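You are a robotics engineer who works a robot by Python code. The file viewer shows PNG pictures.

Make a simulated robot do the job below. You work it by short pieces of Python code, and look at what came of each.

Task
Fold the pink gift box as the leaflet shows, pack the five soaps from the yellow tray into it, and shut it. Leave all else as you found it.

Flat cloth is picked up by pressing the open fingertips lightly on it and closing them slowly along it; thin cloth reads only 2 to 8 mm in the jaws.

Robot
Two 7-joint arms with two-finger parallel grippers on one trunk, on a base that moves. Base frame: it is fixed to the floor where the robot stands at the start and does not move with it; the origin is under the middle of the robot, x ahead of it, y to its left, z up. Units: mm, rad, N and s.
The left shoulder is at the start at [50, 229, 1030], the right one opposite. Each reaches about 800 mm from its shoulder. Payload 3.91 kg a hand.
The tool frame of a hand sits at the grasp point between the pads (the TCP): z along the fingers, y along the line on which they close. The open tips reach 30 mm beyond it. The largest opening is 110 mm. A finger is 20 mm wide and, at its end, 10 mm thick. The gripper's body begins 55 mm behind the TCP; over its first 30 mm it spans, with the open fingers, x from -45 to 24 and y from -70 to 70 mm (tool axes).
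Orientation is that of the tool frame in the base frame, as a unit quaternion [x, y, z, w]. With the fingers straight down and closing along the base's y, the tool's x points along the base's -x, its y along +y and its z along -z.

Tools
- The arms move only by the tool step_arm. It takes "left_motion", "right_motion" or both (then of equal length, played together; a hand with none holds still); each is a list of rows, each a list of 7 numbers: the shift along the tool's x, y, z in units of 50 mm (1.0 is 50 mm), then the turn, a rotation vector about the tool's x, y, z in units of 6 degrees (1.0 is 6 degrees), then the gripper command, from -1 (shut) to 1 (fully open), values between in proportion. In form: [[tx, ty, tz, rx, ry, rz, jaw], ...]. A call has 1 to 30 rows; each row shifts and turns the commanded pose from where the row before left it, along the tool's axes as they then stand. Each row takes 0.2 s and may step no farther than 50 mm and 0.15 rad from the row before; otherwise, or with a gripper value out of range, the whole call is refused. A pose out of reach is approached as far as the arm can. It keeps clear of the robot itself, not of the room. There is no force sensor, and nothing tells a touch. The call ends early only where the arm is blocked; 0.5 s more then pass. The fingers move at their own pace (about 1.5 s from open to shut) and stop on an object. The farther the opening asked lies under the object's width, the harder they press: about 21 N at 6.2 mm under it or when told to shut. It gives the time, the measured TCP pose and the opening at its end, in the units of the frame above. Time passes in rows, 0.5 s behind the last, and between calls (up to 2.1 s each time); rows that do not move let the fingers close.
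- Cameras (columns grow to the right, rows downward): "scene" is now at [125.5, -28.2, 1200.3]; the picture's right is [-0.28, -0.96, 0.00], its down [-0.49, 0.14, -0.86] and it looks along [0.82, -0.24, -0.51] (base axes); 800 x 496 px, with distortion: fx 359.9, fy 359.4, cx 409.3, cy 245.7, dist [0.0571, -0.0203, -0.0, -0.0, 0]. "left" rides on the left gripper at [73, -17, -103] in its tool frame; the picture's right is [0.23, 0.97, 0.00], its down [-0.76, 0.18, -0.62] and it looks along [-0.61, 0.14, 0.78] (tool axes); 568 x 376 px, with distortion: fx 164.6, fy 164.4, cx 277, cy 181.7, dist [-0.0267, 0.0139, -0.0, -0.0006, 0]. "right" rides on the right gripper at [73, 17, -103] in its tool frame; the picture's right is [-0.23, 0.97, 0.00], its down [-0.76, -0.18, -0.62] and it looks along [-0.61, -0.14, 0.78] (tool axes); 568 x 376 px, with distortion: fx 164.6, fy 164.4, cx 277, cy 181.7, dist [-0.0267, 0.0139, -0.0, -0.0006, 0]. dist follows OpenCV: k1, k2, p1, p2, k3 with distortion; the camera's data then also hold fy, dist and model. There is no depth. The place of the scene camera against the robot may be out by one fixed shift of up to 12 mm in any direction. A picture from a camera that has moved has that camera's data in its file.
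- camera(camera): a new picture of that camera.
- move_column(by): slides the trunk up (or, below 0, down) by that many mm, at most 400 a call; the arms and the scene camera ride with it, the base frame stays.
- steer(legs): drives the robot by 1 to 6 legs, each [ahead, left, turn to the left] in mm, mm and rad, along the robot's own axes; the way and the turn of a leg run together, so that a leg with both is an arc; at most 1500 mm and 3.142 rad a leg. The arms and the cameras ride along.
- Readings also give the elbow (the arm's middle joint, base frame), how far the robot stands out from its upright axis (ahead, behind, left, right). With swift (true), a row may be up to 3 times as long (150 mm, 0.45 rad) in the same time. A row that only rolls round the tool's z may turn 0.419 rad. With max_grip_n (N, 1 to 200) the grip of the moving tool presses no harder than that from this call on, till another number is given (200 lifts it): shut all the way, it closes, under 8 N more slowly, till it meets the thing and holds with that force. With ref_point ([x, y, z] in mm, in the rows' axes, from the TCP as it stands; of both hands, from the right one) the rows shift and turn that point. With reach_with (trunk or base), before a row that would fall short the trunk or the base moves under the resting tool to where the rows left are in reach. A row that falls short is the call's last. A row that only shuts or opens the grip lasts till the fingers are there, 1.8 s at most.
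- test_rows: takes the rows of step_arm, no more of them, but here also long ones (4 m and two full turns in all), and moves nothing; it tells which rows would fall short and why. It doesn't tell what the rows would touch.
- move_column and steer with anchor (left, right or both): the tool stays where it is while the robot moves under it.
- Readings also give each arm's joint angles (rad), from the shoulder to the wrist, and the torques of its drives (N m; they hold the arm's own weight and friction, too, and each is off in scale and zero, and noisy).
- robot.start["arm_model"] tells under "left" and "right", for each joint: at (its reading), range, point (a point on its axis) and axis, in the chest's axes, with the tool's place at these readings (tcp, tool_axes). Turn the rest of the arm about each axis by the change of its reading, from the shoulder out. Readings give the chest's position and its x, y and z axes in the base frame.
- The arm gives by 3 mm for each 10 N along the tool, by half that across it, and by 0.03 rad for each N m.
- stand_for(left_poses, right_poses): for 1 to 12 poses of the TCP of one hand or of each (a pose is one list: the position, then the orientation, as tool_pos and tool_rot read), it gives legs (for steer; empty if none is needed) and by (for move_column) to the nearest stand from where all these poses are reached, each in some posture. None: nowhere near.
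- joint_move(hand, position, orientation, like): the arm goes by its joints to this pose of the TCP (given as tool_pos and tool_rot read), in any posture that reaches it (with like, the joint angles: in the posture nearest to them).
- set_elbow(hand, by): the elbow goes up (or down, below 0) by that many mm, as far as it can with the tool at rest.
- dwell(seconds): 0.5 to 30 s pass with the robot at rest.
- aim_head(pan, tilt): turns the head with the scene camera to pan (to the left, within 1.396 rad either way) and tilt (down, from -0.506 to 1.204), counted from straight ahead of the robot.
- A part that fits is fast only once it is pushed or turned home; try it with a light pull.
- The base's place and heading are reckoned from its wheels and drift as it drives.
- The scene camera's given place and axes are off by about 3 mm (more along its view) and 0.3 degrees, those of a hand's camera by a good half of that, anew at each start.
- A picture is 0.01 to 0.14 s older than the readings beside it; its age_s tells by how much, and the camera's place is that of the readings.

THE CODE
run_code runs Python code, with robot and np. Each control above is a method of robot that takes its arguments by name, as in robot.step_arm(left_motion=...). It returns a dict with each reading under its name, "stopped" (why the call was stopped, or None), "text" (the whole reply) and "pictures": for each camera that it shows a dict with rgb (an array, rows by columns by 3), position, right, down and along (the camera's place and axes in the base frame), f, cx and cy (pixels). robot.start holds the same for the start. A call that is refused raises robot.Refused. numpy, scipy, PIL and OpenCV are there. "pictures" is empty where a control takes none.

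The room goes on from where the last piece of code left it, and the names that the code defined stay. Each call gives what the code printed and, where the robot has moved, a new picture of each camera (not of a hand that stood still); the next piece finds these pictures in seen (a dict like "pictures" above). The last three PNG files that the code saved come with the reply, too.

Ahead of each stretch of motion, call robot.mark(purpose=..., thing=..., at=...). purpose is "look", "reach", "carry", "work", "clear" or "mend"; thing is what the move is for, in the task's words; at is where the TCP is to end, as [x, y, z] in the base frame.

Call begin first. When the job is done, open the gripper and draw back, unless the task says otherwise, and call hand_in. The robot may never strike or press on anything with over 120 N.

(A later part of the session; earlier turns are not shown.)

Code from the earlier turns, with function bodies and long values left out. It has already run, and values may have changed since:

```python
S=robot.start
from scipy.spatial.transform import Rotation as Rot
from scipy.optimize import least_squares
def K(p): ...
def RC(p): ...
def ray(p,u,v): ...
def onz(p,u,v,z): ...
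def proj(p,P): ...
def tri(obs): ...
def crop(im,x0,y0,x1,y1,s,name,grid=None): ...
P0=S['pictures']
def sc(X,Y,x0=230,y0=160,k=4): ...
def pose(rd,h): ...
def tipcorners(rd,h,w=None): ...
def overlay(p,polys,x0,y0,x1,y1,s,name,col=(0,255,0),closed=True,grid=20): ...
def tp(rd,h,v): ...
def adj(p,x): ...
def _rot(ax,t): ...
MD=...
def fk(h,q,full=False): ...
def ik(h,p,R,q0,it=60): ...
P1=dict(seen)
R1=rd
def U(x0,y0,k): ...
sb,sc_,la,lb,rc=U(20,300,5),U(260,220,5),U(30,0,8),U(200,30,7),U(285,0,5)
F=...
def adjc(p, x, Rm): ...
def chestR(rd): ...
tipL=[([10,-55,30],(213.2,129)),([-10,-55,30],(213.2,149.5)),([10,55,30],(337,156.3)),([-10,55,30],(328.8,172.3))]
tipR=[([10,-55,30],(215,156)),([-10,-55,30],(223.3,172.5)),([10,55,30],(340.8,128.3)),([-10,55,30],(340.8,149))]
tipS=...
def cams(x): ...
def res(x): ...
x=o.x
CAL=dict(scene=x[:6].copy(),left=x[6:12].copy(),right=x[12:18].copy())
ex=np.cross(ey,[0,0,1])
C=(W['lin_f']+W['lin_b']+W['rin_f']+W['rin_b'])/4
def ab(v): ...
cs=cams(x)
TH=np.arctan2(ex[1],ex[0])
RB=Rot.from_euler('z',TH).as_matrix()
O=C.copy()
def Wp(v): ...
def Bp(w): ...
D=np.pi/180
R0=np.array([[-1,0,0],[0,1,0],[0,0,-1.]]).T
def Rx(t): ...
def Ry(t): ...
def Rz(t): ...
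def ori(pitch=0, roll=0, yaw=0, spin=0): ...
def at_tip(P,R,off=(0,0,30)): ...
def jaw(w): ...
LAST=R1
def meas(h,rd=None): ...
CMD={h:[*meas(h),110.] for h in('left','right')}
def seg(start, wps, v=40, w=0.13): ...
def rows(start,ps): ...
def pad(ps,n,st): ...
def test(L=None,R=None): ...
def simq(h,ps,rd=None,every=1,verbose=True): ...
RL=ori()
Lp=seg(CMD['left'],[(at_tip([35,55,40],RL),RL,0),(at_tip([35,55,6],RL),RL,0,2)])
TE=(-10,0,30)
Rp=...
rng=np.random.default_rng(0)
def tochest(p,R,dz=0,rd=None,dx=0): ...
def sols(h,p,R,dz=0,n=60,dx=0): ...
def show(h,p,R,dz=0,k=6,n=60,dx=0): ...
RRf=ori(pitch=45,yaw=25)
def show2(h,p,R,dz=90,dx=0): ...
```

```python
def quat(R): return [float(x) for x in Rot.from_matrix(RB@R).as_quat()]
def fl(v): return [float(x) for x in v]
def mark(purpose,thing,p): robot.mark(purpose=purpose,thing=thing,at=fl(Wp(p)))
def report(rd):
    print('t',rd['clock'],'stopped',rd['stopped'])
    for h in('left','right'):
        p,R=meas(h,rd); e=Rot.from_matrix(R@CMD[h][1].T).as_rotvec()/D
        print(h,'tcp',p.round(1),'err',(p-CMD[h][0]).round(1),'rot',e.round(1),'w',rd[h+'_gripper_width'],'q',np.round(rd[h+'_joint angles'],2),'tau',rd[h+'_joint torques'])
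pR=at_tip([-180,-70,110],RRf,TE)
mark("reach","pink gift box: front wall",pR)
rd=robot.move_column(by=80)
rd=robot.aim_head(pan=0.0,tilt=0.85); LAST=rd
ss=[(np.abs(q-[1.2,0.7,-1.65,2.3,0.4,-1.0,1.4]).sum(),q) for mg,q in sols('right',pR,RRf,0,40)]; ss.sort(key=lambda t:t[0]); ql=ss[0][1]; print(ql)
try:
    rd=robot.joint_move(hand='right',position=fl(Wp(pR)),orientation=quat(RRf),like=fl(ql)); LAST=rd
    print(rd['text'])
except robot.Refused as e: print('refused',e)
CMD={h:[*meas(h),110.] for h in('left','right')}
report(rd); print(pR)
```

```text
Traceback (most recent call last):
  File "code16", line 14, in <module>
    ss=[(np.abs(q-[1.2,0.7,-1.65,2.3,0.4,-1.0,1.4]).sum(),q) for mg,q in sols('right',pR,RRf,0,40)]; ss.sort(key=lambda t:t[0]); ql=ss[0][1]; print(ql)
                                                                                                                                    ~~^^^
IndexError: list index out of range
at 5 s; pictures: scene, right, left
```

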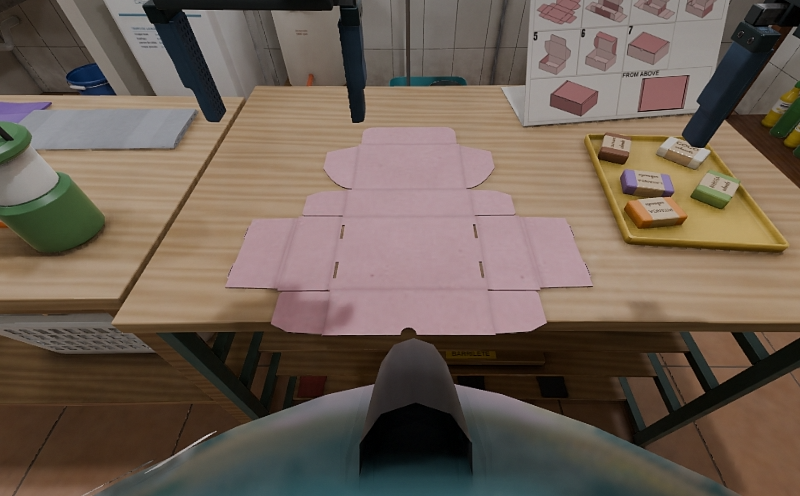

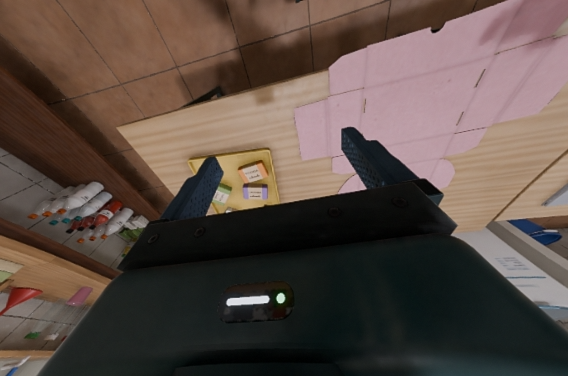

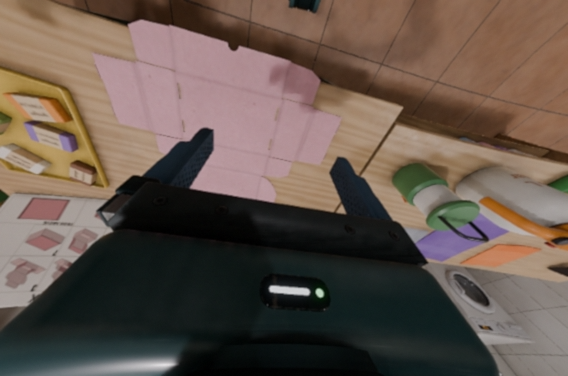

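```python
P2=dict(seen); R2=LAST; print(LAST['text'])
def cal(p,name,rd=None):
    rd=rd or LAST
    return adjc(p,CAL[name],chestR(rd) if name=='scene' else pose(rd,name)[1])
def wpoly(P): return np.array([Wp(p) for p in P])
flat=[[(-77.5,-116,0),(-77.5,116,0),(77.5,116,0),(77.5,-116,0)],[(-149.6,-116,0),(-149.6,116,0),(150,116,0),(150,-116,0)],[(-71,-269,0),(-71,269,0),(71,269,0),(71,-269,0)],[(150,-108,0),(150,108,0),(298,108,0),(298,-108,0)],[(215,-171,0),(268,-171,0)],[(215,171,0),(268,171,0)]]
overlay(cal(P2['scene'],'scene'),[wpoly(P) for P in flat],210,110,610,350,3,'a.png')
overlay(cal(P2['left'],'left'),[wpoly(P) for P in flat],80,0,360,210,4,'b.png')
for nm,P,R in [('via',[-160,-110,120],ori(pitch=15,yaw=10)),('low',[-168,-60,-22],ori(pitch=40,yaw=30)),('low',[-168,-60,20],ori(pitch=35,yaw=30))]:
    print(nm); show2('right',at_tip(P,R,TE),R,0)
```

```text
clock: 5.0
left_tool_pos: [705.7, -27.4, 1109.2]
left_tool_rot: [0.184, 0.983, 0.0, 0.0]
left_gripper_width: 109.8
left_joint angles: [1.852, 0.539, -1.304, 1.761, -1.237, 1.916, -1.827]
left_joint torques: [10.97, -1.01, 5.57, 0.42, 0.18, -0.01, -0.17]
left_elbow: [718.5, 253.7, 1193.5]
right_tool_pos: [538.4, -392.9, 1097.1]
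right_tool_rot: [0.184, 0.983, 0.0, 0.0]
right_gripper_width: 109.9
right_joint angles: [-0.318, 2.262, 0.574, 1.932, -0.906, 1.484, -2.501]
right_joint torques: [7.91, 6.04, 5.2, -3.32, 0.03, -0.12, -0.1]
right_elbow: [244.4, -459.2, 1299.1]
trunk travel left (down, up): [-330.0, 173.0]
robot x, y, heading: [290.6, 17.0, -0.373]
stands out: [448.0, 295.0, 437.0, 536.0]
chest position: [291.2, 19.4, 1111.1]
chest axes: [[0.9319, -0.3626, 0.0], [0.3626, 0.9319, 0.0], [0.0, 0.0, 1.0]]
head pan, tilt: [0.0, 0.848]
via
   1 0.06 [ 1.89  0.69 -1.79  2.46 -1.69  1.38 -1.54] elbow [ 290. -411.   75.] wrist [ 264. -117.   19.]
   1 0.06 [ 1.2   0.63 -1.13  2.46 -1.88  1.93 -1.66] elbow [ 297. -396.  -88.] wrist [ 264. -117.   19.]
   -1 0.06 [ 2.66  0.21 -2.51  2.46  1.76 -0.52  1.57] elbow [ 205. -281.  264.] wrist [ 265. -117.   19.]
   -1 0.06 [ 2.11  0.63 -2.    2.46  1.5  -1.19  1.63] elbow [ 279. -397.  126.] wrist [ 264. -117.   19.]
low
   -1 0.06 [ 1.41  0.55 -2.27  2.45  0.11 -1.3   1.8 ] elbow [ 317. -378.  -56.] wrist [ 193. -129. -171.]
   -1 0.06 [ 1.18  0.68 -2.05  2.45  0.1  -1.33  1.56] elbow [ 281. -409. -104.] wrist [ 193. -129. -171.]
low
at 5 s; pictures: a.png, b.png
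```

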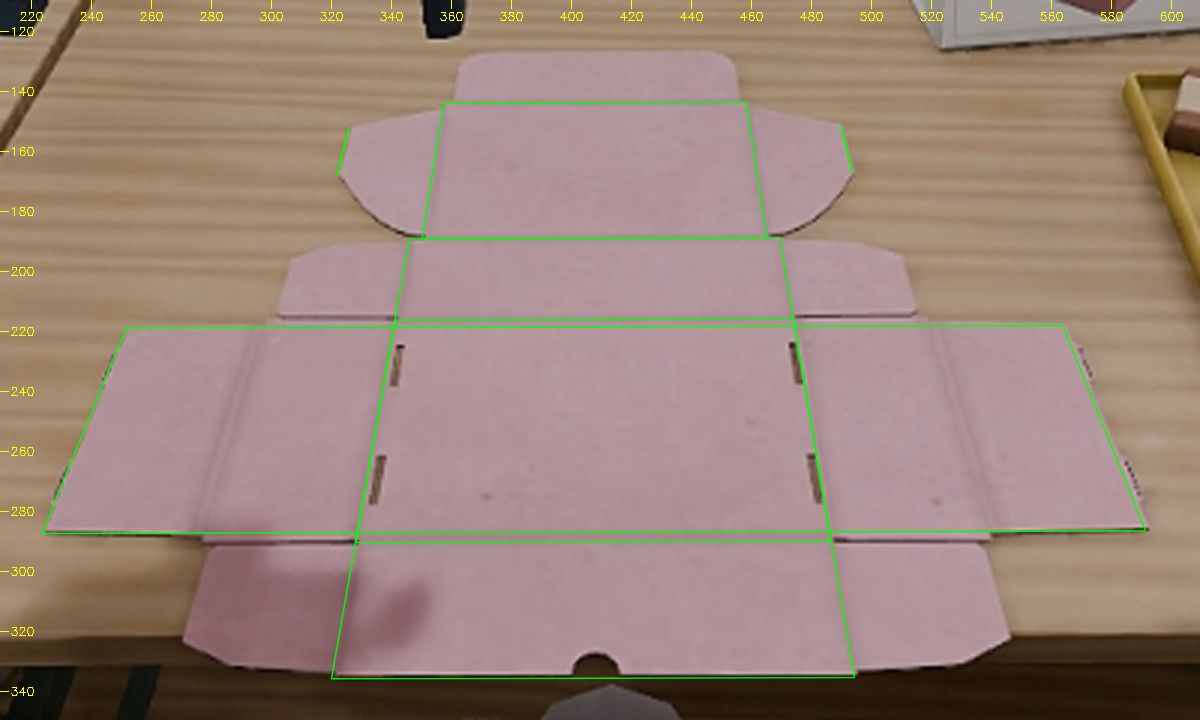

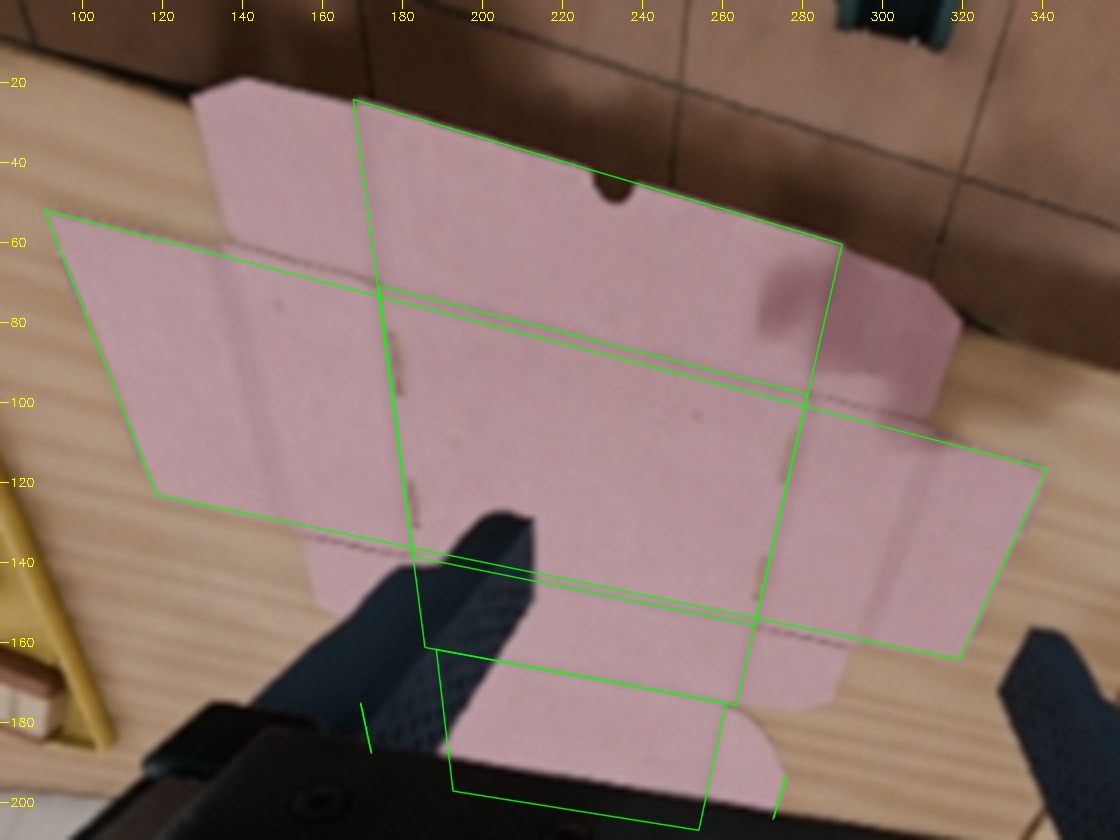

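```python
ERR={'left':[],'right':[]}
def go(L=None,R=None,free=(),**kw):
    global LAST
    n=max(len(L or []),len(R or []))
    if L: L=pad(L,n,CMD['left'])
    if R: R=pad(R,n,CMD['right'])
    for i in range(0,n,30):
        a={}
        for h,ps in(('left',L),('right',R)):
            if ps: a[h+'_motion']=rows(CMD[h],ps[i:i+30])
        rd=robot.step_arm(**a,**kw); LAST=rd
        for h,ps in(('left',L),('right',R)):
            if ps: CMD[h]=list(ps[i:i+30][-1])
        if rd['stopped']: print(rd['text']); break
    report(rd)
    for h in free: ERR[h].append(meas(h)[0]-CMD[h][0])
    return rd
p,R=pose(R2,'left'); print('cam-derived',np.array(P2['left']['position'])-R@[73,-17,-103],p)
# start from the model's exact start pose on the averaged chest pose
Rc=Rz(-0.371/D); pc=np.array([290.8,18.2,1110.0])
CMD['left']=[Bp(pc+Rc@MD['left']['tcp']),RB.T@Rc@MD['left']['R'],110.]
u_,_,v_=np.linalg.svd(CMD['left'][1]); CMD['left'][1]=u_@v_
print(CMD['left'][0],meas('left')[0])
PIN=np.array([35,55,0.])
Lp=seg(CMD['left'],[(at_tip(PIN+[0,0,40],RL),RL,0,8),(at_tip(PIN+[0,0,8],RL),RL,0,2)])
mark("reach","pink gift box: base",Lp[-1][0])
rd=go(L=Lp,free=['left'])
```

```text
cam-derived [ 706.606  -26.954 1109.9  ] [ 705.7  -27.4 1109.2]
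[-87.686  99.921 309.852] [-87.69  102.345 309.052]
t 7.4 stopped None
left tcp [35.  56.5 37.5] err [ 0.   1.5 -0.5] rot [ 0.  -0.1  0.3] w 0.0 q [ 1.46  0.29 -1.67  1.29 -1.64  1.42 -2.13] tau [14.23, -0.04, 6.04, 2.74, 0.11, 0.0, -0.15]
right tcp [-109.5 -299.1  297. ] err [ 0.9 -0.5 79.7] rot [0. 0. 0.] w 109.9 q [-0.32  2.26  0.57  1.93 -0.91  1.48 -2.5 ] tau [7.79, 6.05, 5.18, -3.35, 0.04, -0.12, -0.09]
at 7 s; pictures: scene, left
```

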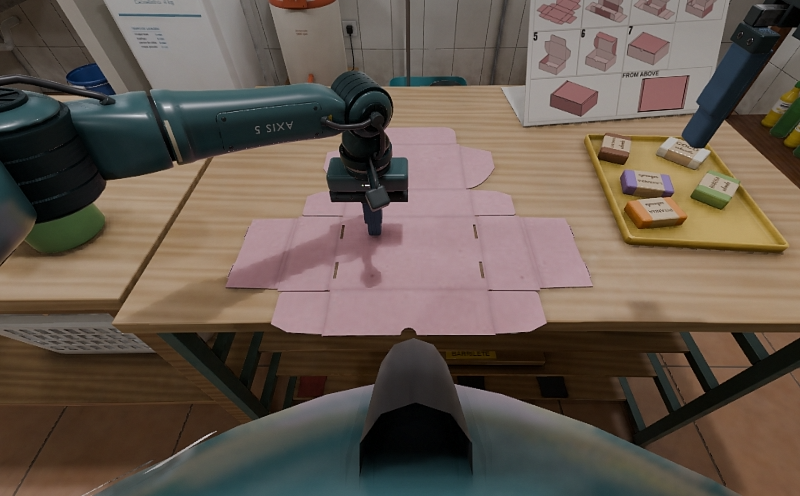

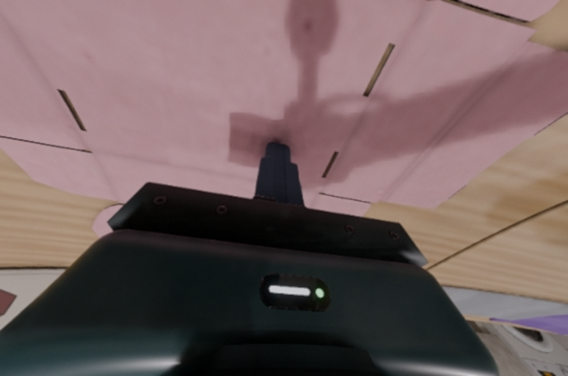

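```python
P3=dict(seen); R3=LAST
def campose(p,h):
    Rm=np.array([[0.23,0.97,0],[-0.76,0.18,-0.62],[-0.61,0.14,0.78]])
    return np.array(p['position'])
for PP,RR in((P0,S),(P1,R1),(P2,R2),(P3,R3)):
    for h in('left','right'):
        p,R=pose(RR,h); print(h,(R.T@(np.array(PP[h]['position'])-p)).round(1),end='  ')
    print('scene',(chestR(RR).T@(np.array(PP['scene']['position'])-RR['chest position'])).round(1))
slots=[[(a,sg*112,0) for a in aa] for sg in(1,-1) for aa in((-56,-25),(25,56))]
_=overlay(cal(P3['left'],'left'),[wpoly(P) for P in flat+slots]+list(tipcorners(LAST,'left')),0,0,568,240,2.5 if False else 3,'a.png')
```

```text
left [  71.2  -17.  -102.4]  right [  73.3   18.  -103.9]  scene [125.3 -28.1 170.3]
left [  73.9  -16.4 -103.1]  right [  70.9   16.  -103.1]  scene [125.2 -26.7 170.7]
left [  72.3  -16.3 -103.7]  right [  71.8   18.1 -103.5]  scene [115.8   0.5 140.7]
left [  71.6  -17.4 -103. ]  right [  71.9   18.  -103.5]  scene [116.   -0.8 140.6]
at 7 s; pictures: a.png
```

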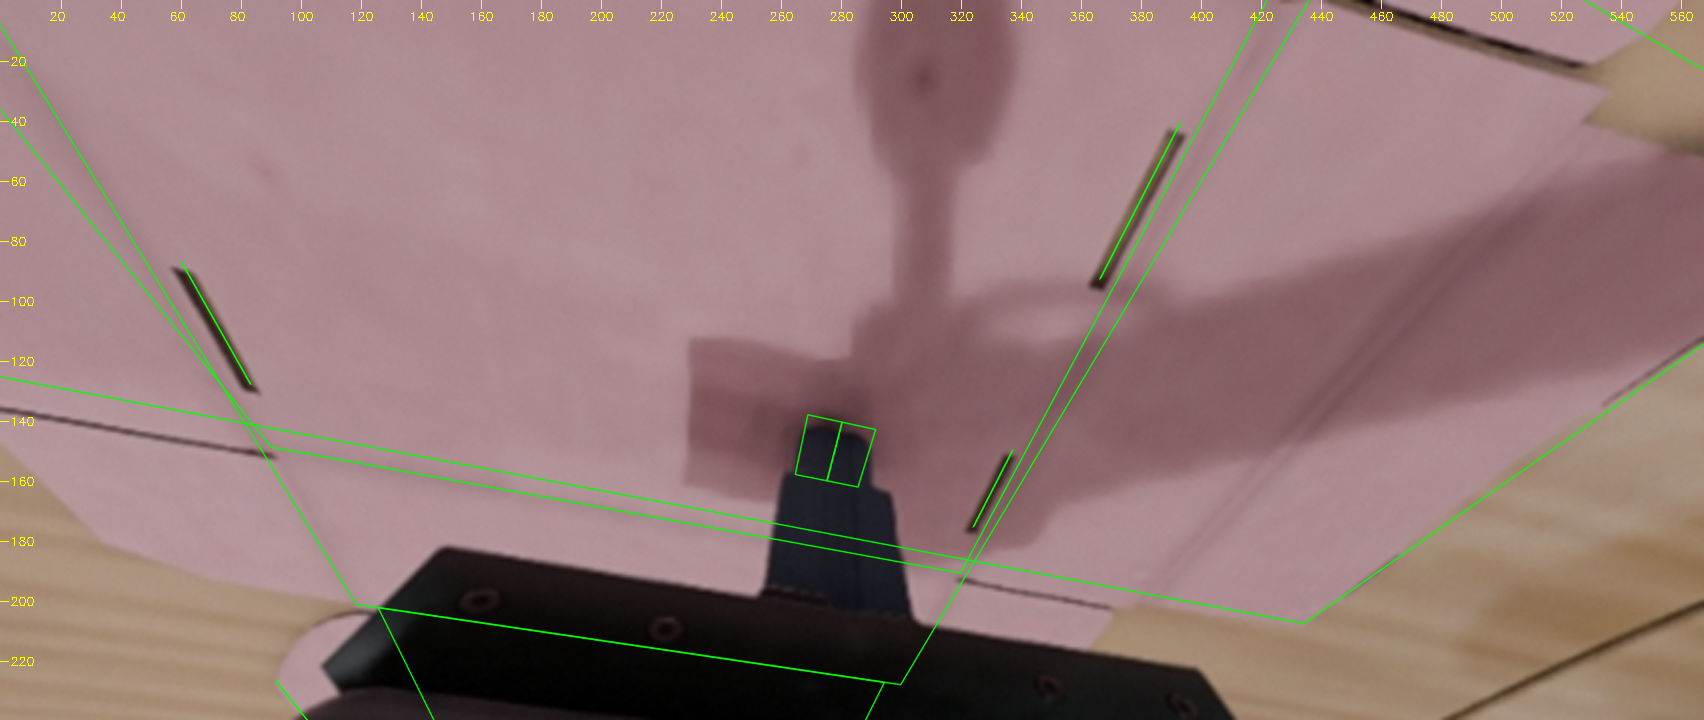

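```python
MOUNT={}
for h in('left','right'):
    Rt=MD[h]['R']; u_,_,v_=np.linalg.svd(Rt); Rt=u_@v_; pt=MD[h]['tcp']+[0,0,1030]
    u_,_,v_=np.linalg.svd(RC(P0[h])); MOUNT[h]=(Rt.T@(np.array(P0[h]['position'])-pt),(u_@v_)@Rt); print(h,MOUNT[h])
def tpose(p,h):
    u_,_,v_=np.linalg.svd(RC(p)); Rt=(u_@v_).T@MOUNT[h][1]; return np.array(p['position'])-Rt@MOUNT[h][0],Rt
def cal(p,name,rd=None):
    return adjc(p,CAL[name],chestR(rd or LAST) if name=='scene' else tpose(p,name)[1])
def tpc(p,h,v): q,R=tpose(p,h); return q+R@np.array(v,float)
l3=U(0,0,3)
F2={'sLf1':(l3(1177,132),sb(972,606)),'sLf2':(l3(1097,287),sb(996,491)),'sLb1':(l3(1009,456),sb(1025,333)),'sLb2':(l3(971,531),sb(1043,247)),
    'sRb1':(l3(180,269),sc_(642,553)),'sRb2':(l3(252,391),sc_(621,486)),'sbr':(l3(274,457),sc_(617,439))}
keys=list(F); k2=list(F2)
def res(x):
    CAL.update(scene=x[:6],left=x[6:12],right=x[12:18])
    cs=[cal(P1[n],n,R1) for n in('scene','left','right')]; c3=cal(P3['left'],'left'); e=[]
    for i,k in enumerate(keys):
        P=[x[19+2*i],x[20+2*i],x[18]]
        for c,uv in zip(cs,F[k]):
            if uv: e+=list((proj(c,P)[0]-uv)/.4)
        if k=='sbl': e+=list((proj(c3,P)[0]-l3(957,580))/.5)
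    n0=19+2*len(keys)
    for i,k in enumerate(k2):
        P=[x[n0+2*i],x[n0+1+2*i],x[18]]
        e+=list((proj(c3,P)[0]-F2[k][0])/.5)+list((proj(cs[0],P)[0]-F2[k][1])/.4)
    for v,uv in tipL: e+=list((proj(cs[1],tpc(P1['left'],'left',v))[0]-uv)/.7)
    for v,uv in tipR: e+=list((proj(cs[2],tpc(P1['right'],'right',v))[0]-uv)/.7)
    for h,v,uv in tipS: e+=list((proj(cs[0],tpc(P1[h],h,v))[0]-uv)/1.2)
    e+=list(x[:3]/8)+list(x[3:6]/.005)+list(x[6:9]/1.5)+list(x[9:12]/.004)+list(x[12:15]/1.5)+list(x[15:18]/.004)
    return np.array(e)
x0=np.r_[x,np.ravel([onz(cs[0],*F2[k][1],800)[:2] for k in k2])]
o=least_squares(res,x0); xx=o.x; res(xx)
print(xx[:6],xx[6:12],xx[12:18],xx[18],np.sqrt(np.mean(o.fun**2)))
W={k:np.array([xx[19+2*i],xx[20+2*i],xx[18]]) for i,k in enumerate(keys+k2)}
for k,v in W.items(): print(k,Bp(v).round(1),end='; ')
def tm(h,p=None):
    q,R=tpose(p or robot.camera(camera=h)['pictures'][h],h); return Bp(q),RB.T@R
q,R=tm('left',P3['left']); print('\n',q,CMD['left'][0],Rot.from_matrix(R@CMD['left'][1].T).as_rotvec()/D)
```

```text
left (array([  72.508,  -16.608, -103.71 ]), array([[ 0.226,  0.974,  0.001],
       [-0.762,  0.177, -0.622],
       [-0.606,  0.14 ,  0.783]]))
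right (array([  73.181,   17.293, -103.815]), array([[-0.227,  0.974,  0.   ],
       [-0.762, -0.178, -0.623],
       [-0.607, -0.142,  0.782]]))
[ -0.804   1.179 -10.007   0.004   0.001  -0.003] [-1.488  1.698  1.74   0.005  0.003  0.003] [-4.16  -0.586  2.601  0.     0.003  0.   ] 799.7295587134341 0.6732876841397225
rin_f [ -69.1 -269.7   -0.4]; rin_b [  73.4 -270.    -0.4]; sfr [ -76.7 -116.4   -0.4]; sfl [-77.7 115.9  -0.4]; sbl [ 79.5 116.2  -0.4]; lin_f [-70.8 268.6  -0.4]; lin_b [ 70.4 269.3  -0.4]; sp1 [-50.8  55.4  -0.4]; sp2 [ -53.9 -170.8   -0.4]; sp3 [ -1.2 -83.   -0.4]; ear1 [-130.1 -188.7   -0.4]; ear2 [-143.3 -162.9   -0.4]; fwr [-148.5 -116.1   -0.4]; nr [-148.9  -10.9   -0.4]; nl [-149.1   10.6   -0.4]; earbl [131.1 188.   -0.4]; sLf1 [-55.5 112.   -0.4]; sLf2 [-24.4 112.   -0.4]; sLb1 [ 25.6 112.1  -0.4]; sLb2 [ 56.4 112.   -0.4]; sRb1 [  26.4 -112.5   -0.4]; sRb2 [  57.9 -112.1   -0.4]; sbr [  80.7 -116.1   -0.4]; 
 [36.262 55.916 37.034] [35. 55. 38.] [ 0.066 -0.293  0.382]
at 7 s; pictures: none, as the robot has not moved
```

```python
Rv=ori(pitch=10,yaw=20); pR=at_tip([-150,-70,110],Rv,TE)
ss=[(np.abs(q-[1.5,0.65,-1.6,2.35,1.1,-1.4,1.6]).sum(),q) for mg,q in sols('right',pR,Rv,0,60)]; ss.sort(key=lambda t:t[0]); ql=ss[0][1]; print(ql)
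mark("reach","pink gift box: front wall",pR)
try:
    rd=robot.joint_move(hand='right',position=fl(Wp(pR)),orientation=quat(Rv),like=fl(ql)); LAST=rd
    CMD['right']=[pR,Rv,110.]
    print(rd['text']); report(rd); print(tm('right')[0]-pR)
except robot.Refused as e: print('refused',e)
```

```text
[ 1.567  0.58  -1.516  2.301  1.433 -1.578  1.371]
clock: 12.3
left_tool_pos: [803.1, -114.7, 838.0]
left_tool_rot: [0.184, 0.983, 0.0, 0.001]
left_gripper_width: 0.0
left_joint angles: [1.475, 0.297, -1.679, 1.299, -1.628, 1.414, -2.128]
left_joint torques: [13.89, -0.88, 5.82, 2.48, 0.19, 0.0, -0.15]
left_elbow: [728.9, 173.0, 1076.8]
right_tool_pos: [570.8, -163.8, 938.3]
right_tool_rot: [0.013, 0.996, -0.002, 0.087]
right_gripper_width: 109.9
right_joint angles: [1.552, 0.572, -1.482, 2.299, 1.44, -1.609, 1.37]
right_joint torques: [10.25, 0.86, 5.75, -0.02, -0.22, -0.03, -0.05]
right_elbow: [451.5, -450.3, 1103.3]
trunk travel left (down, up): [-330.0, 173.0]
robot x, y, heading: [290.7, 17.0, -0.373]
stands out: [572.0, 295.0, 365.0, 439.0]
chest position: [292.3, 20.2, 1107.4]
chest axes: [[0.9319, -0.3626, 0.0], [0.3626, 0.9319, 0.0], [0.0, 0.0, 1.0]]
head pan, tilt: [0.0, 0.848]
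t 12.3 stopped None
left tcp [34.9 56.7 37.9] err [-0.1  1.7 -0.1] rot [ 0.  -0.1  0.3] w 0.0 q [ 1.48  0.3  -1.68  1.3  -1.63  1.41 -2.13] tau [13.89, -0.88, 5.82, 2.48, 0.19, 0.0, -0.15]
right tcp [-163.3  -74.   138.2] err [0.8 1.2 0.3] rot [-0.1 -0.  -0. ] w 109.9 q [ 1.55  0.57 -1.48  2.3   1.44 -1.61  1.37] tau [10.25, 0.86, 5.75, -0.02, -0.22, -0.03, -0.05]
[ 0.899 -0.581  0.47 ]
at 12 s; pictures: scene, right
```

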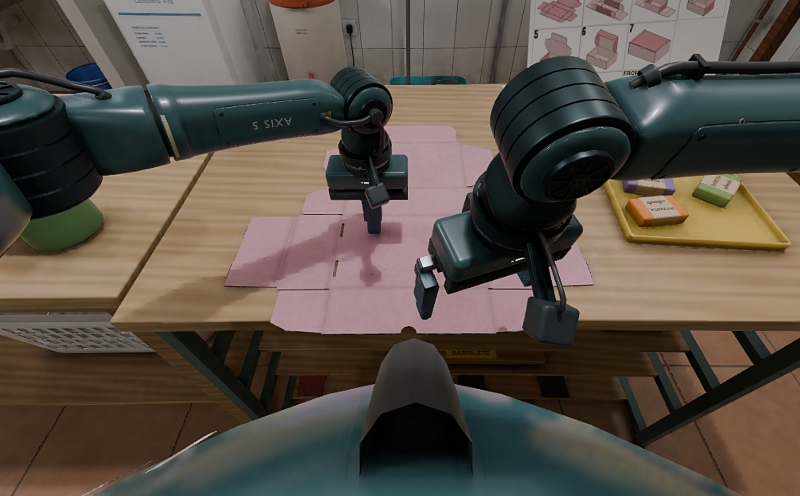

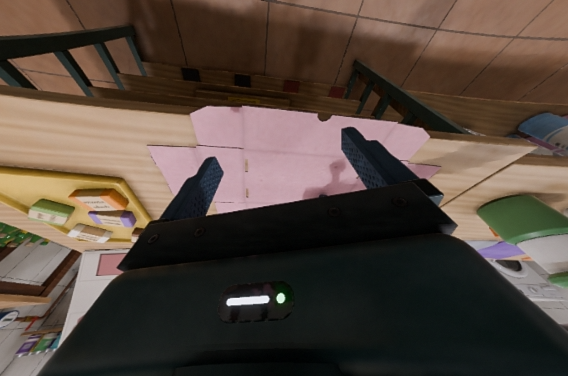

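```python
RRf=ori(pitch=38,yaw=28); bF=-52
def frontpt(phi,r): return np.array([-77-r*np.cos(phi*D),bF,r*np.sin(phi*D)-1])
Ra=ori(pitch=24,yaw=26)
Rp1=seg(CMD['right'],[(at_tip([-166,bF,20],Ra,TE),Ra,30,4),(at_tip([-168,bF,-12],ori(pitch=33,yaw=28),TE),ori(pitch=33,yaw=28),0,2),(at_tip([-160,bF,-24],RRf,TE),RRf,0,2),(at_tip([-141,bF,-22],RRf,TE),RRf,0,2)])
arc=[(at_tip([-140,bF,-8],RRf,TE),RRf,0)]+[(at_tip(frontpt(ph,r),RRf,TE),RRf,0) for ph,r in[(5,62),(17,61),(29,60),(41,59),(53,58),(65,58),(77,58),(89,58),(99,58),(108,58),(115,58)]]
test(R=Rp1+arc); _=simq('right',Rp1+arc,every=3)
```

```text
right 22 every row is in reach
0 [ 1.5   0.58 -1.54  2.36  1.29 -1.56  1.4 ] 0.0 elbow [ 319. -383.  -18.] wrist [279. -85.  -8.]
3 [ 1.34  0.57 -1.77  2.44  0.78 -1.47  1.48] 0.0 elbow [ 313. -381.  -66.] wrist [235. -91. -90.]
6 [ 1.2   0.63 -1.95  2.44  0.29 -1.39  1.53] 0.0 elbow [ 291. -396. -102.] wrist [ 205. -112. -152.]
9 [ 1.21  0.65 -1.96  2.39  0.25 -1.31  1.52] 0.0 elbow [ 289. -402.  -99.] wrist [ 222. -115. -162.]
12 [ 1.3   0.66 -1.89  2.45  0.39 -1.35  1.49] 0.0 elbow [ 295. -405.  -75.] wrist [ 227. -116. -123.]
15 [ 1.39  0.68 -1.82  2.43  0.54 -1.31  1.44] 0.0 elbow [ 298. -409.  -51.] wrist [ 251. -116.  -95.]
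18 [ 1.44  0.7  -1.78  2.35  0.64 -1.23  1.35] 0.0 elbow [ 298. -413.  -37.] wrist [ 285. -116.  -83.]
21 [ 1.44  0.69 -1.78  2.26  0.66 -1.17  1.3 ] 0.0 elbow [ 299. -412.  -36.] wrist [ 310. -116.  -89.]
at 12 s; pictures: scene
```

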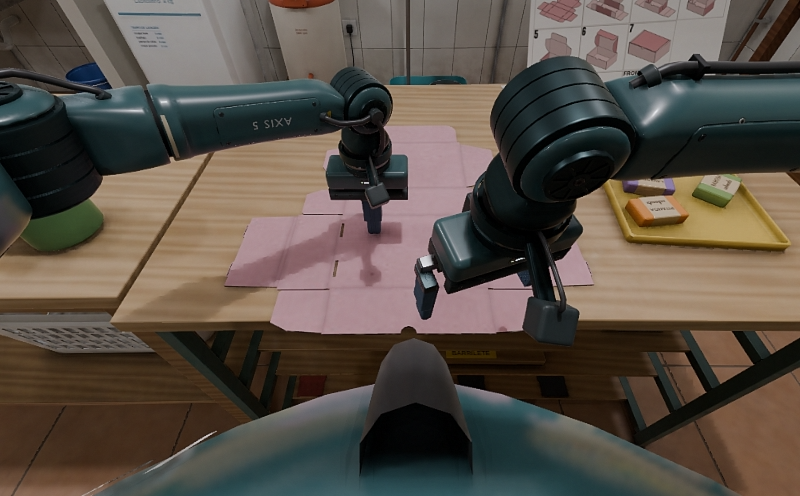

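```python
def setjaw(ps,g): return [(p,R,g) for p,R,_ in ps]
Rp1=setjaw(seg(CMD['right'],[(at_tip([-168,bF,22],Ra,TE),Ra,0,8),(at_tip([-168,bF,-12],ori(pitch=33,yaw=28),TE),ori(pitch=33,yaw=28),0,2),(at_tip([-160,bF,-24],RRf,TE),RRf,0,2),(at_tip([-142,bF,-22],RRf,TE),RRf,0,2)]),0)
Lp=seg(CMD['left'],[(at_tip(PIN+[0,0,1],RL),RL,0,3),(at_tip(PIN+[0,0,-2.5],RL),RL,0,4)])
mark("reach","pink gift box: front wall",Rp1[-1][0])
rd=go(L=Lp,R=Rp1)
print(tm('left')[0]-CMD['left'][0],tm('right')[0]-CMD['right'][0])
```

```text
t 15.5 stopped None
left tcp [34.8 56.7 33.3] err [-0.2  1.7  5.8] rot [ 0.1 -0.1  0.3] w 0.0 q [ 1.46  0.29 -1.69  1.28 -1.64  1.4  -2.13] tau [10.11, -1.85, 4.36, 2.43, 0.19, -0.76, -0.16]
right tcp [-164.   -64.4   -1.8] err [ 1.3 -0.1  2.7] rot [-0.1 -0.2 -0. ] w 0.1 q [ 1.2   0.65 -1.95  2.38  0.24 -1.32  1.51] tau [9.41, 0.9, 5.09, 3.11, -0.45, -0.09, -0.12]
[0.326 0.266 4.693] [ 1.665 -0.02   3.3  ]
at 16 s; pictures: scene, right, left
```

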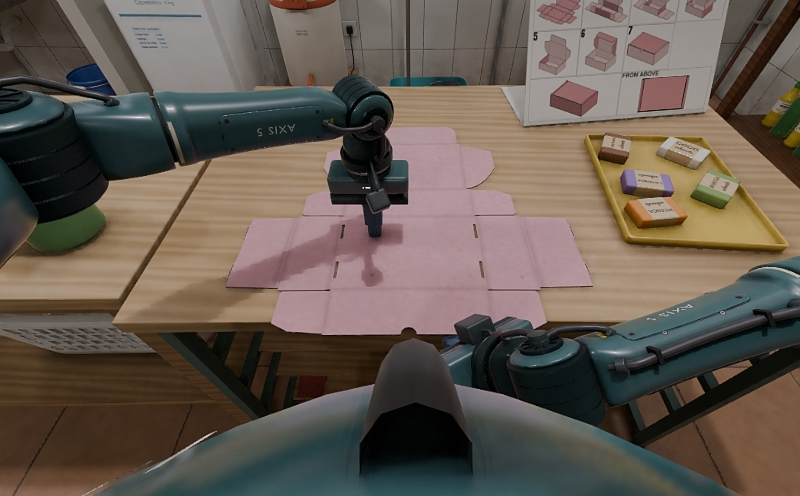

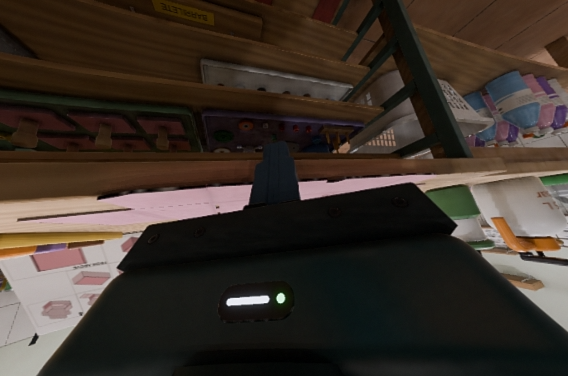

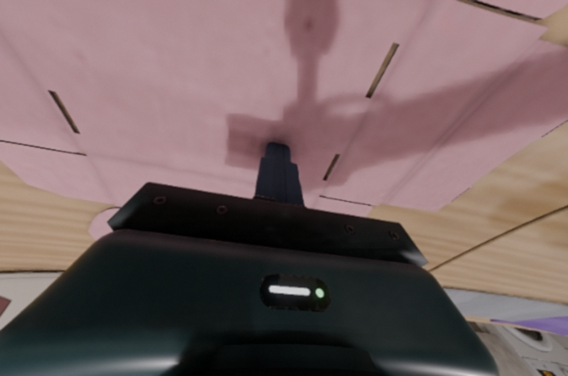

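```python
print(LAST['chest position'],LAST['trunk travel left (down, up)'],seen['scene']['position'],P3['scene']['position'],P2['scene']['position'])
P4=dict(seen)
_=overlay(cal(P4['left'],'left'),[wpoly(np.array(P)+[.8,-.2,-.4]) for P in flat+slots],0,0,568,240,3,'a.png')
crop(P4['right'],180,110,380,220,6,'b.png',20)
for i in range(2):
    r_=robot.camera(camera='left'); print(r_['text'][:400], tm('left',r_['pictures']['left'])[0])
```

```text
[290.3, 20.2, 1110.2] [-330.0, 173.0] [ 398.5  -21.6 1251.7] [ 399.3  -22.2 1252.6] [ 399.3  -22.1 1251.8]
taken [35.326 55.266 32.193]
taken [35.326 55.266 32.193]
at 16 s; pictures: a.png, b.png
```

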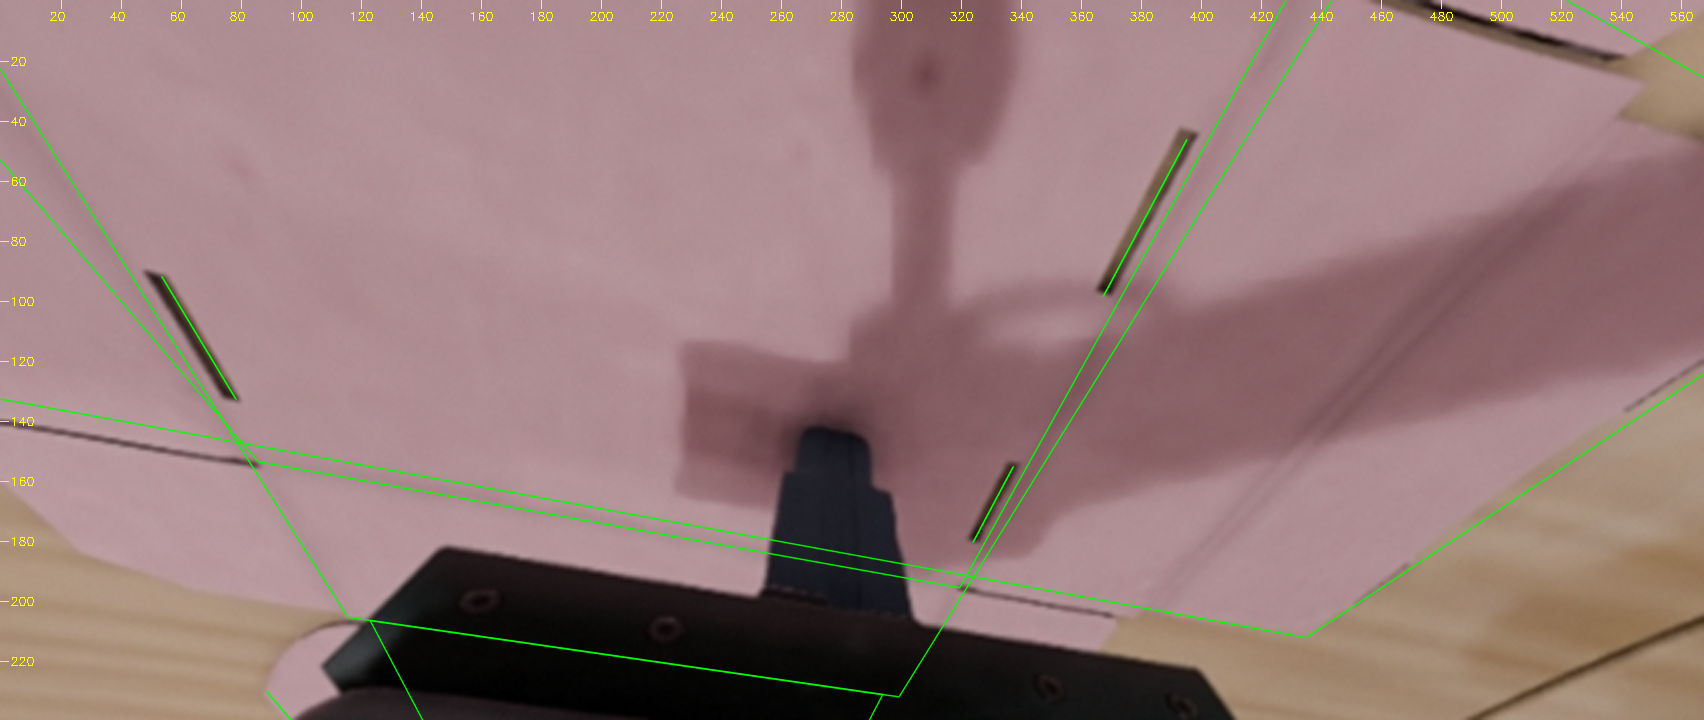

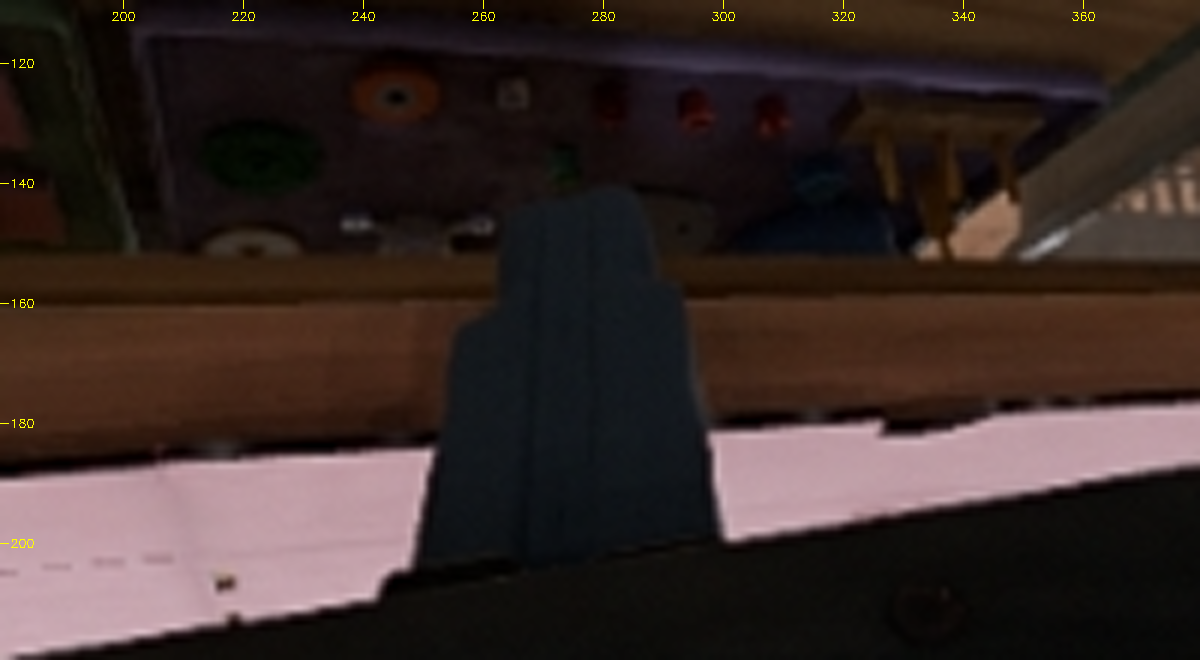

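```python
CMD['left'][0]=CMD['left'][0]+[0.3,0.8,2.7]; CMD['right'][0]=CMD['right'][0]+[1.3,0,2.9]
def frontpt(phi,r): return np.array([-76.7-r*np.cos(phi*D),bF,r*np.sin(phi*D)+1])
arc=[(at_tip([-140,bF,-6],RRf,TE),RRf,0)]+[(at_tip(frontpt(ph,r),RRf,TE),RRf,0) for ph,r in[(5,62),(17,61),(29,60),(41,59),(53,58),(65,58),(77,58),(89,58),(99,58),(108,58),(115,58)]]
mark("work","pink gift box: front wall",arc[-1][0])
rd=go(R=arc)
print(tm('left')[0]-CMD['left'][0],tm('right')[0]-CMD['right'][0])
```

```text
t 18.3 stopped None
left tcp [35.7 56.9 33.1] err [0.4 1.1 2.9] rot [ 0.2 -0.4 -0.2] w 0.0 q [ 1.46  0.29 -1.68  1.28 -1.64  1.4  -2.14] tau [9.59, -1.64, 3.34, 3.43, 0.78, 0.23, -0.12]
right tcp [-78.1 -64.7  68.5] err [-2.6 -0.4 -2.6] rot [-0.2  0.  -0. ] w 0.1 q [ 1.42  0.69 -1.77  2.26  0.66 -1.18  1.29] tau [11.17, -0.07, 7.18, 0.24, -1.13, 0.4, -0.16]
[2.128 0.1   1.709] [ 0.165 -1.602 -0.776]
at 18 s; pictures: scene, right
```

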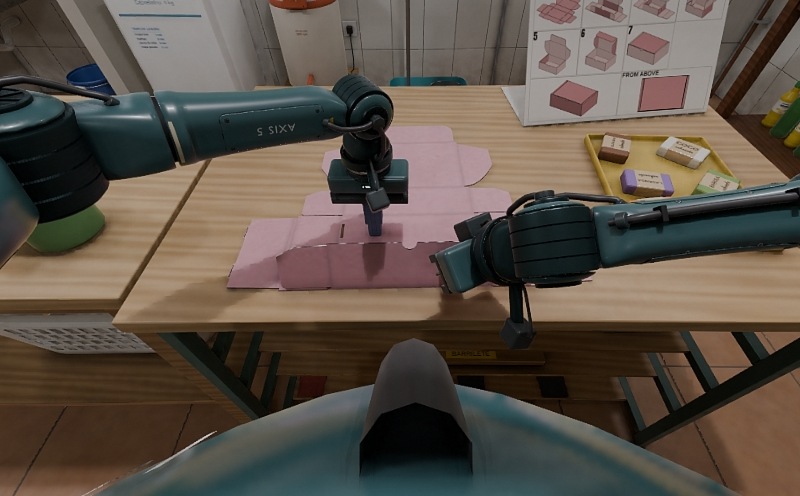

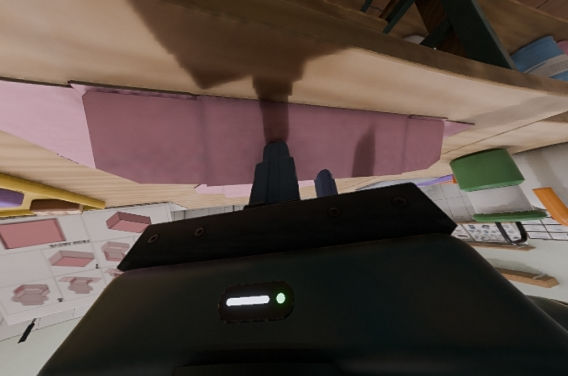

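```python
def Tm(R=np.eye(3),t=(0,0,0)):
    T=np.eye(4);T[:3,:3]=R;T[:3,3]=t;return T
def hinge(pt,ax,ang):
    R=_rot(ax,ang*D); pt=np.array(pt,float); return Tm(R,pt-R@pt)
BOX=dict(a=0.8,b=-0.2,z=1.2,yaw=0.2,pitch=0,roll=0,F=0,B=0,eFL=0,eFR=0,eBL=0,eBR=0,oL=0,oR=0,sL=0,sR=0,iL=0,iR=0,lid=0,fL=0,fR=0,tk=0)
HA,HB,HS=77.5,115.5,117.5
def frames(X):
    T={}; T['base']=B_=Tm(Rz(X['yaw'])@Ry(X['pitch'])@Rx(X['roll']),(X['a'],X['b'],X['z']))
    T['F']=B_@hinge((-HA,0,0),(0,1,0),X['F']); T['B']=B_@hinge((HA,0,0),(0,-1,0),X['B'])
    T['lid']=T['B']@hinge((150,0,0),(0,-1,0),X['lid']); T['tk']=T['lid']@hinge((298,0,0),(0,-1,0),X['tk'])
    for n,sg in(('L',1),('R',-1)):
        T['eF'+n]=T['F']@hinge((0,sg*HB,0),(sg,0,0),X['eF'+n]); T['eB'+n]=T['B']@hinge((0,sg*HB,0),(sg,0,0),X['eB'+n])
        T['o'+n]=B_@hinge((0,sg*HS,0),(sg,0,0),X['o'+n]); T['s'+n]=T['o'+n]@hinge((0,sg*191.5,0),(sg,0,0),X['s'+n]); T['i'+n]=T['s'+n]@hinge((0,sg*197.5,0),(sg,0,0),X['i'+n])
        T['f'+n]=T['lid']@hinge((0,sg*108,0),(sg,0,0),X['f'+n])
    return T
POLY={'base':[(-HA,-HS),(-HA,HS),(HA,HS),(HA,-HS)],'F':[(-HA,-116),(-149.6,-116),(-149.6,-11),(-139,0),(-149.6,11),(-149.6,116),(-HA,116)],'B':[(HA,-115.5),(150,-115.5),(150,115.5),(HA,115.5)],
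 'lid':[(150,-108),(298,-108),(298,108),(150,108)],'tk':[(298,-102),(346,-102),(357,-98),(361,-87),(361,87),(357,98),(346,102),(298,102)]}
for n,sg in(('L',1),('R',-1)):
    POLY['eF'+n]=[(-79,sg*HB),(-80,sg*188),(-131,sg*188),(-144.5,sg*163),(-147.5,sg*HB)]
    POLY['eB'+n]=[(79,sg*HB),(80,sg*188),(131,sg*188),(144.5,sg*163),(147.5,sg*HB)]
    POLY['o'+n]=[(-76.5,sg*HS),(-76.5,sg*191.5),(76.5,sg*191.5),(76.5,sg*HS)]
    POLY['s'+n]=[(-73,sg*191.5),(-73,sg*197.5),(73,sg*197.5),(73,sg*191.5)]
    POLY['i'+n]=[(-73,sg*197.5),(-71,sg*269),(71,sg*269),(73,sg*197.5)]
    POLY['f'+n]=[(151,sg*108),(156,sg*124),(167,sg*141),(188,sg*160),(215,sg*171),(268,sg*171),(294,sg*108)]
def bp(X,k,uv,off=0): return (frames(X)[k]@np.array([uv[0],uv[1],off,1.]))[:3]
def polys(X,only=None):
    T=frames(X); return [np.array([(T[k]@np.array([u,v,0,1.]))[:3] for u,v in P]) for k,P in POLY.items() if not only or k in only]
def dens(P,n=6):
    P=np.array(P); Q=np.roll(P,-1,0); return np.concatenate([np.linspace(p,q,n,endpoint=False) for p,q in zip(P,Q)])
def ov(name,X,box,s_,fn,only=None,pic=None,extra=[],rd=None):
    c=cal(pic or seen[name],name,rd); ps=[]
    for P in polys(X,only)+list(extra):
        Pw=wpoly(dens(P) if len(P)>1 else P); dz=(Pw-c['position'])@c['along']; dd=np.linalg.norm(Pw-c['position'],axis=1)
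        Pw=Pw[dz/dd>.35]
        if len(Pw): ps.append(Pw)
    return overlay(c,ps,*box,s_,fn)
def fit(X,free,obs,pr=None):
    # obs: (camera dict, panel, (u,v) on the blank, pixel)
    def f(x):
        Y=dict(X,**dict(zip(free,x))); T=frames(Y)
        e=[proj(c,Wp((T[k]@np.array([uv[0],uv[1],0,1.]))[:3]))[0]-px for c,k,uv,px in obs]
        return np.r_[np.ravel(e),(x-[X[k] for k in free])*.01]
    o=least_squares(f,[X[k] for k in free]); print(dict(zip(free,o.x.round(1))),'res',o.fun[:2*len(obs)].round(1)); return dict(X,**dict(zip(free,o.x)))
P5=dict(seen)
ov('scene',dict(BOX,F=117),(210,110,610,350),3,'a.png')
back=[(at_tip(frontpt(ph,r),RRf,TE),RRf,0) for ph,r in[(105,58),(92,58),(78,59),(64,60)]]
mark("clear","pink gift box: front wall",back[-1][0])
rd=go(R=back)
```

```text
t 19.6 stopped None
left tcp [35.7 56.9 33.1] err [0.4 1.1 2.9] rot [ 0.2 -0.4 -0.2] w 0.0 q [ 1.46  0.29 -1.68  1.28 -1.64  1.4  -2.14] tau [9.44, -1.29, 3.28, 2.88, 0.7, 0.22, -0.13]
right tcp [-127.1  -63.7   69.3] err [-0.8  0.7 -3.2] rot [-0.2 -0.2 -0.1] w 0.1 q [ 1.4   0.68 -1.79  2.41  0.57 -1.3   1.41] tau [9.79, 0.3, 5.41, 1.39, -0.64, -0.12, -0.06]
at 20 s; pictures: scene, right, a.png
```

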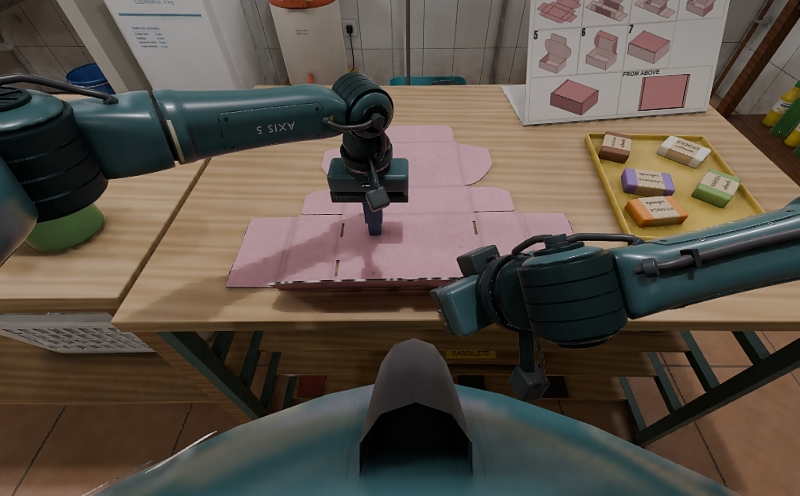

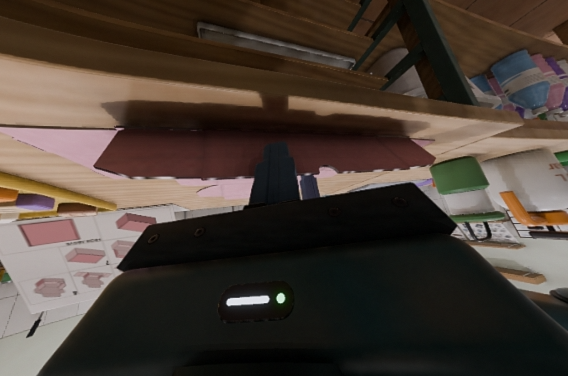

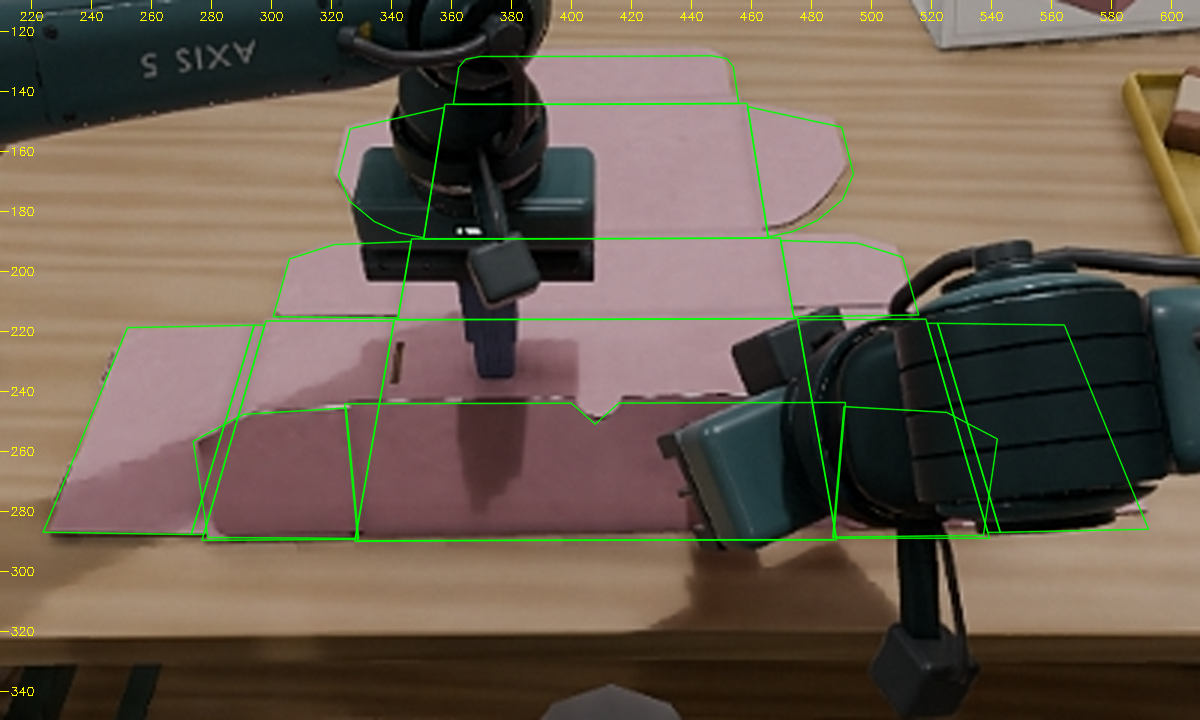

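```python
P6=dict(seen)
X=dict(BOX,a=2.2,b=0.5,yaw=1.2,F=70)
ov('scene',X,(210,200,510,320),4.5 if 0 else 4,'a.png',only=['base','F','eFL','iL','oL'])
ov('right',X,(80,100,460,210),4,'b.png',only=['F','eFL','eFR'],extra=[np.array([Bp(p) for p in P]) for P in tipcorners(LAST,'right')])
crop(seen['right'],230,110,330,200,10,'c.png',10)
print(tm('right')[0]-CMD['right'][0])
```

```text
[-0.05   0.865 -3.053]
at 20 s; pictures: a.png, b.png, c.png
```

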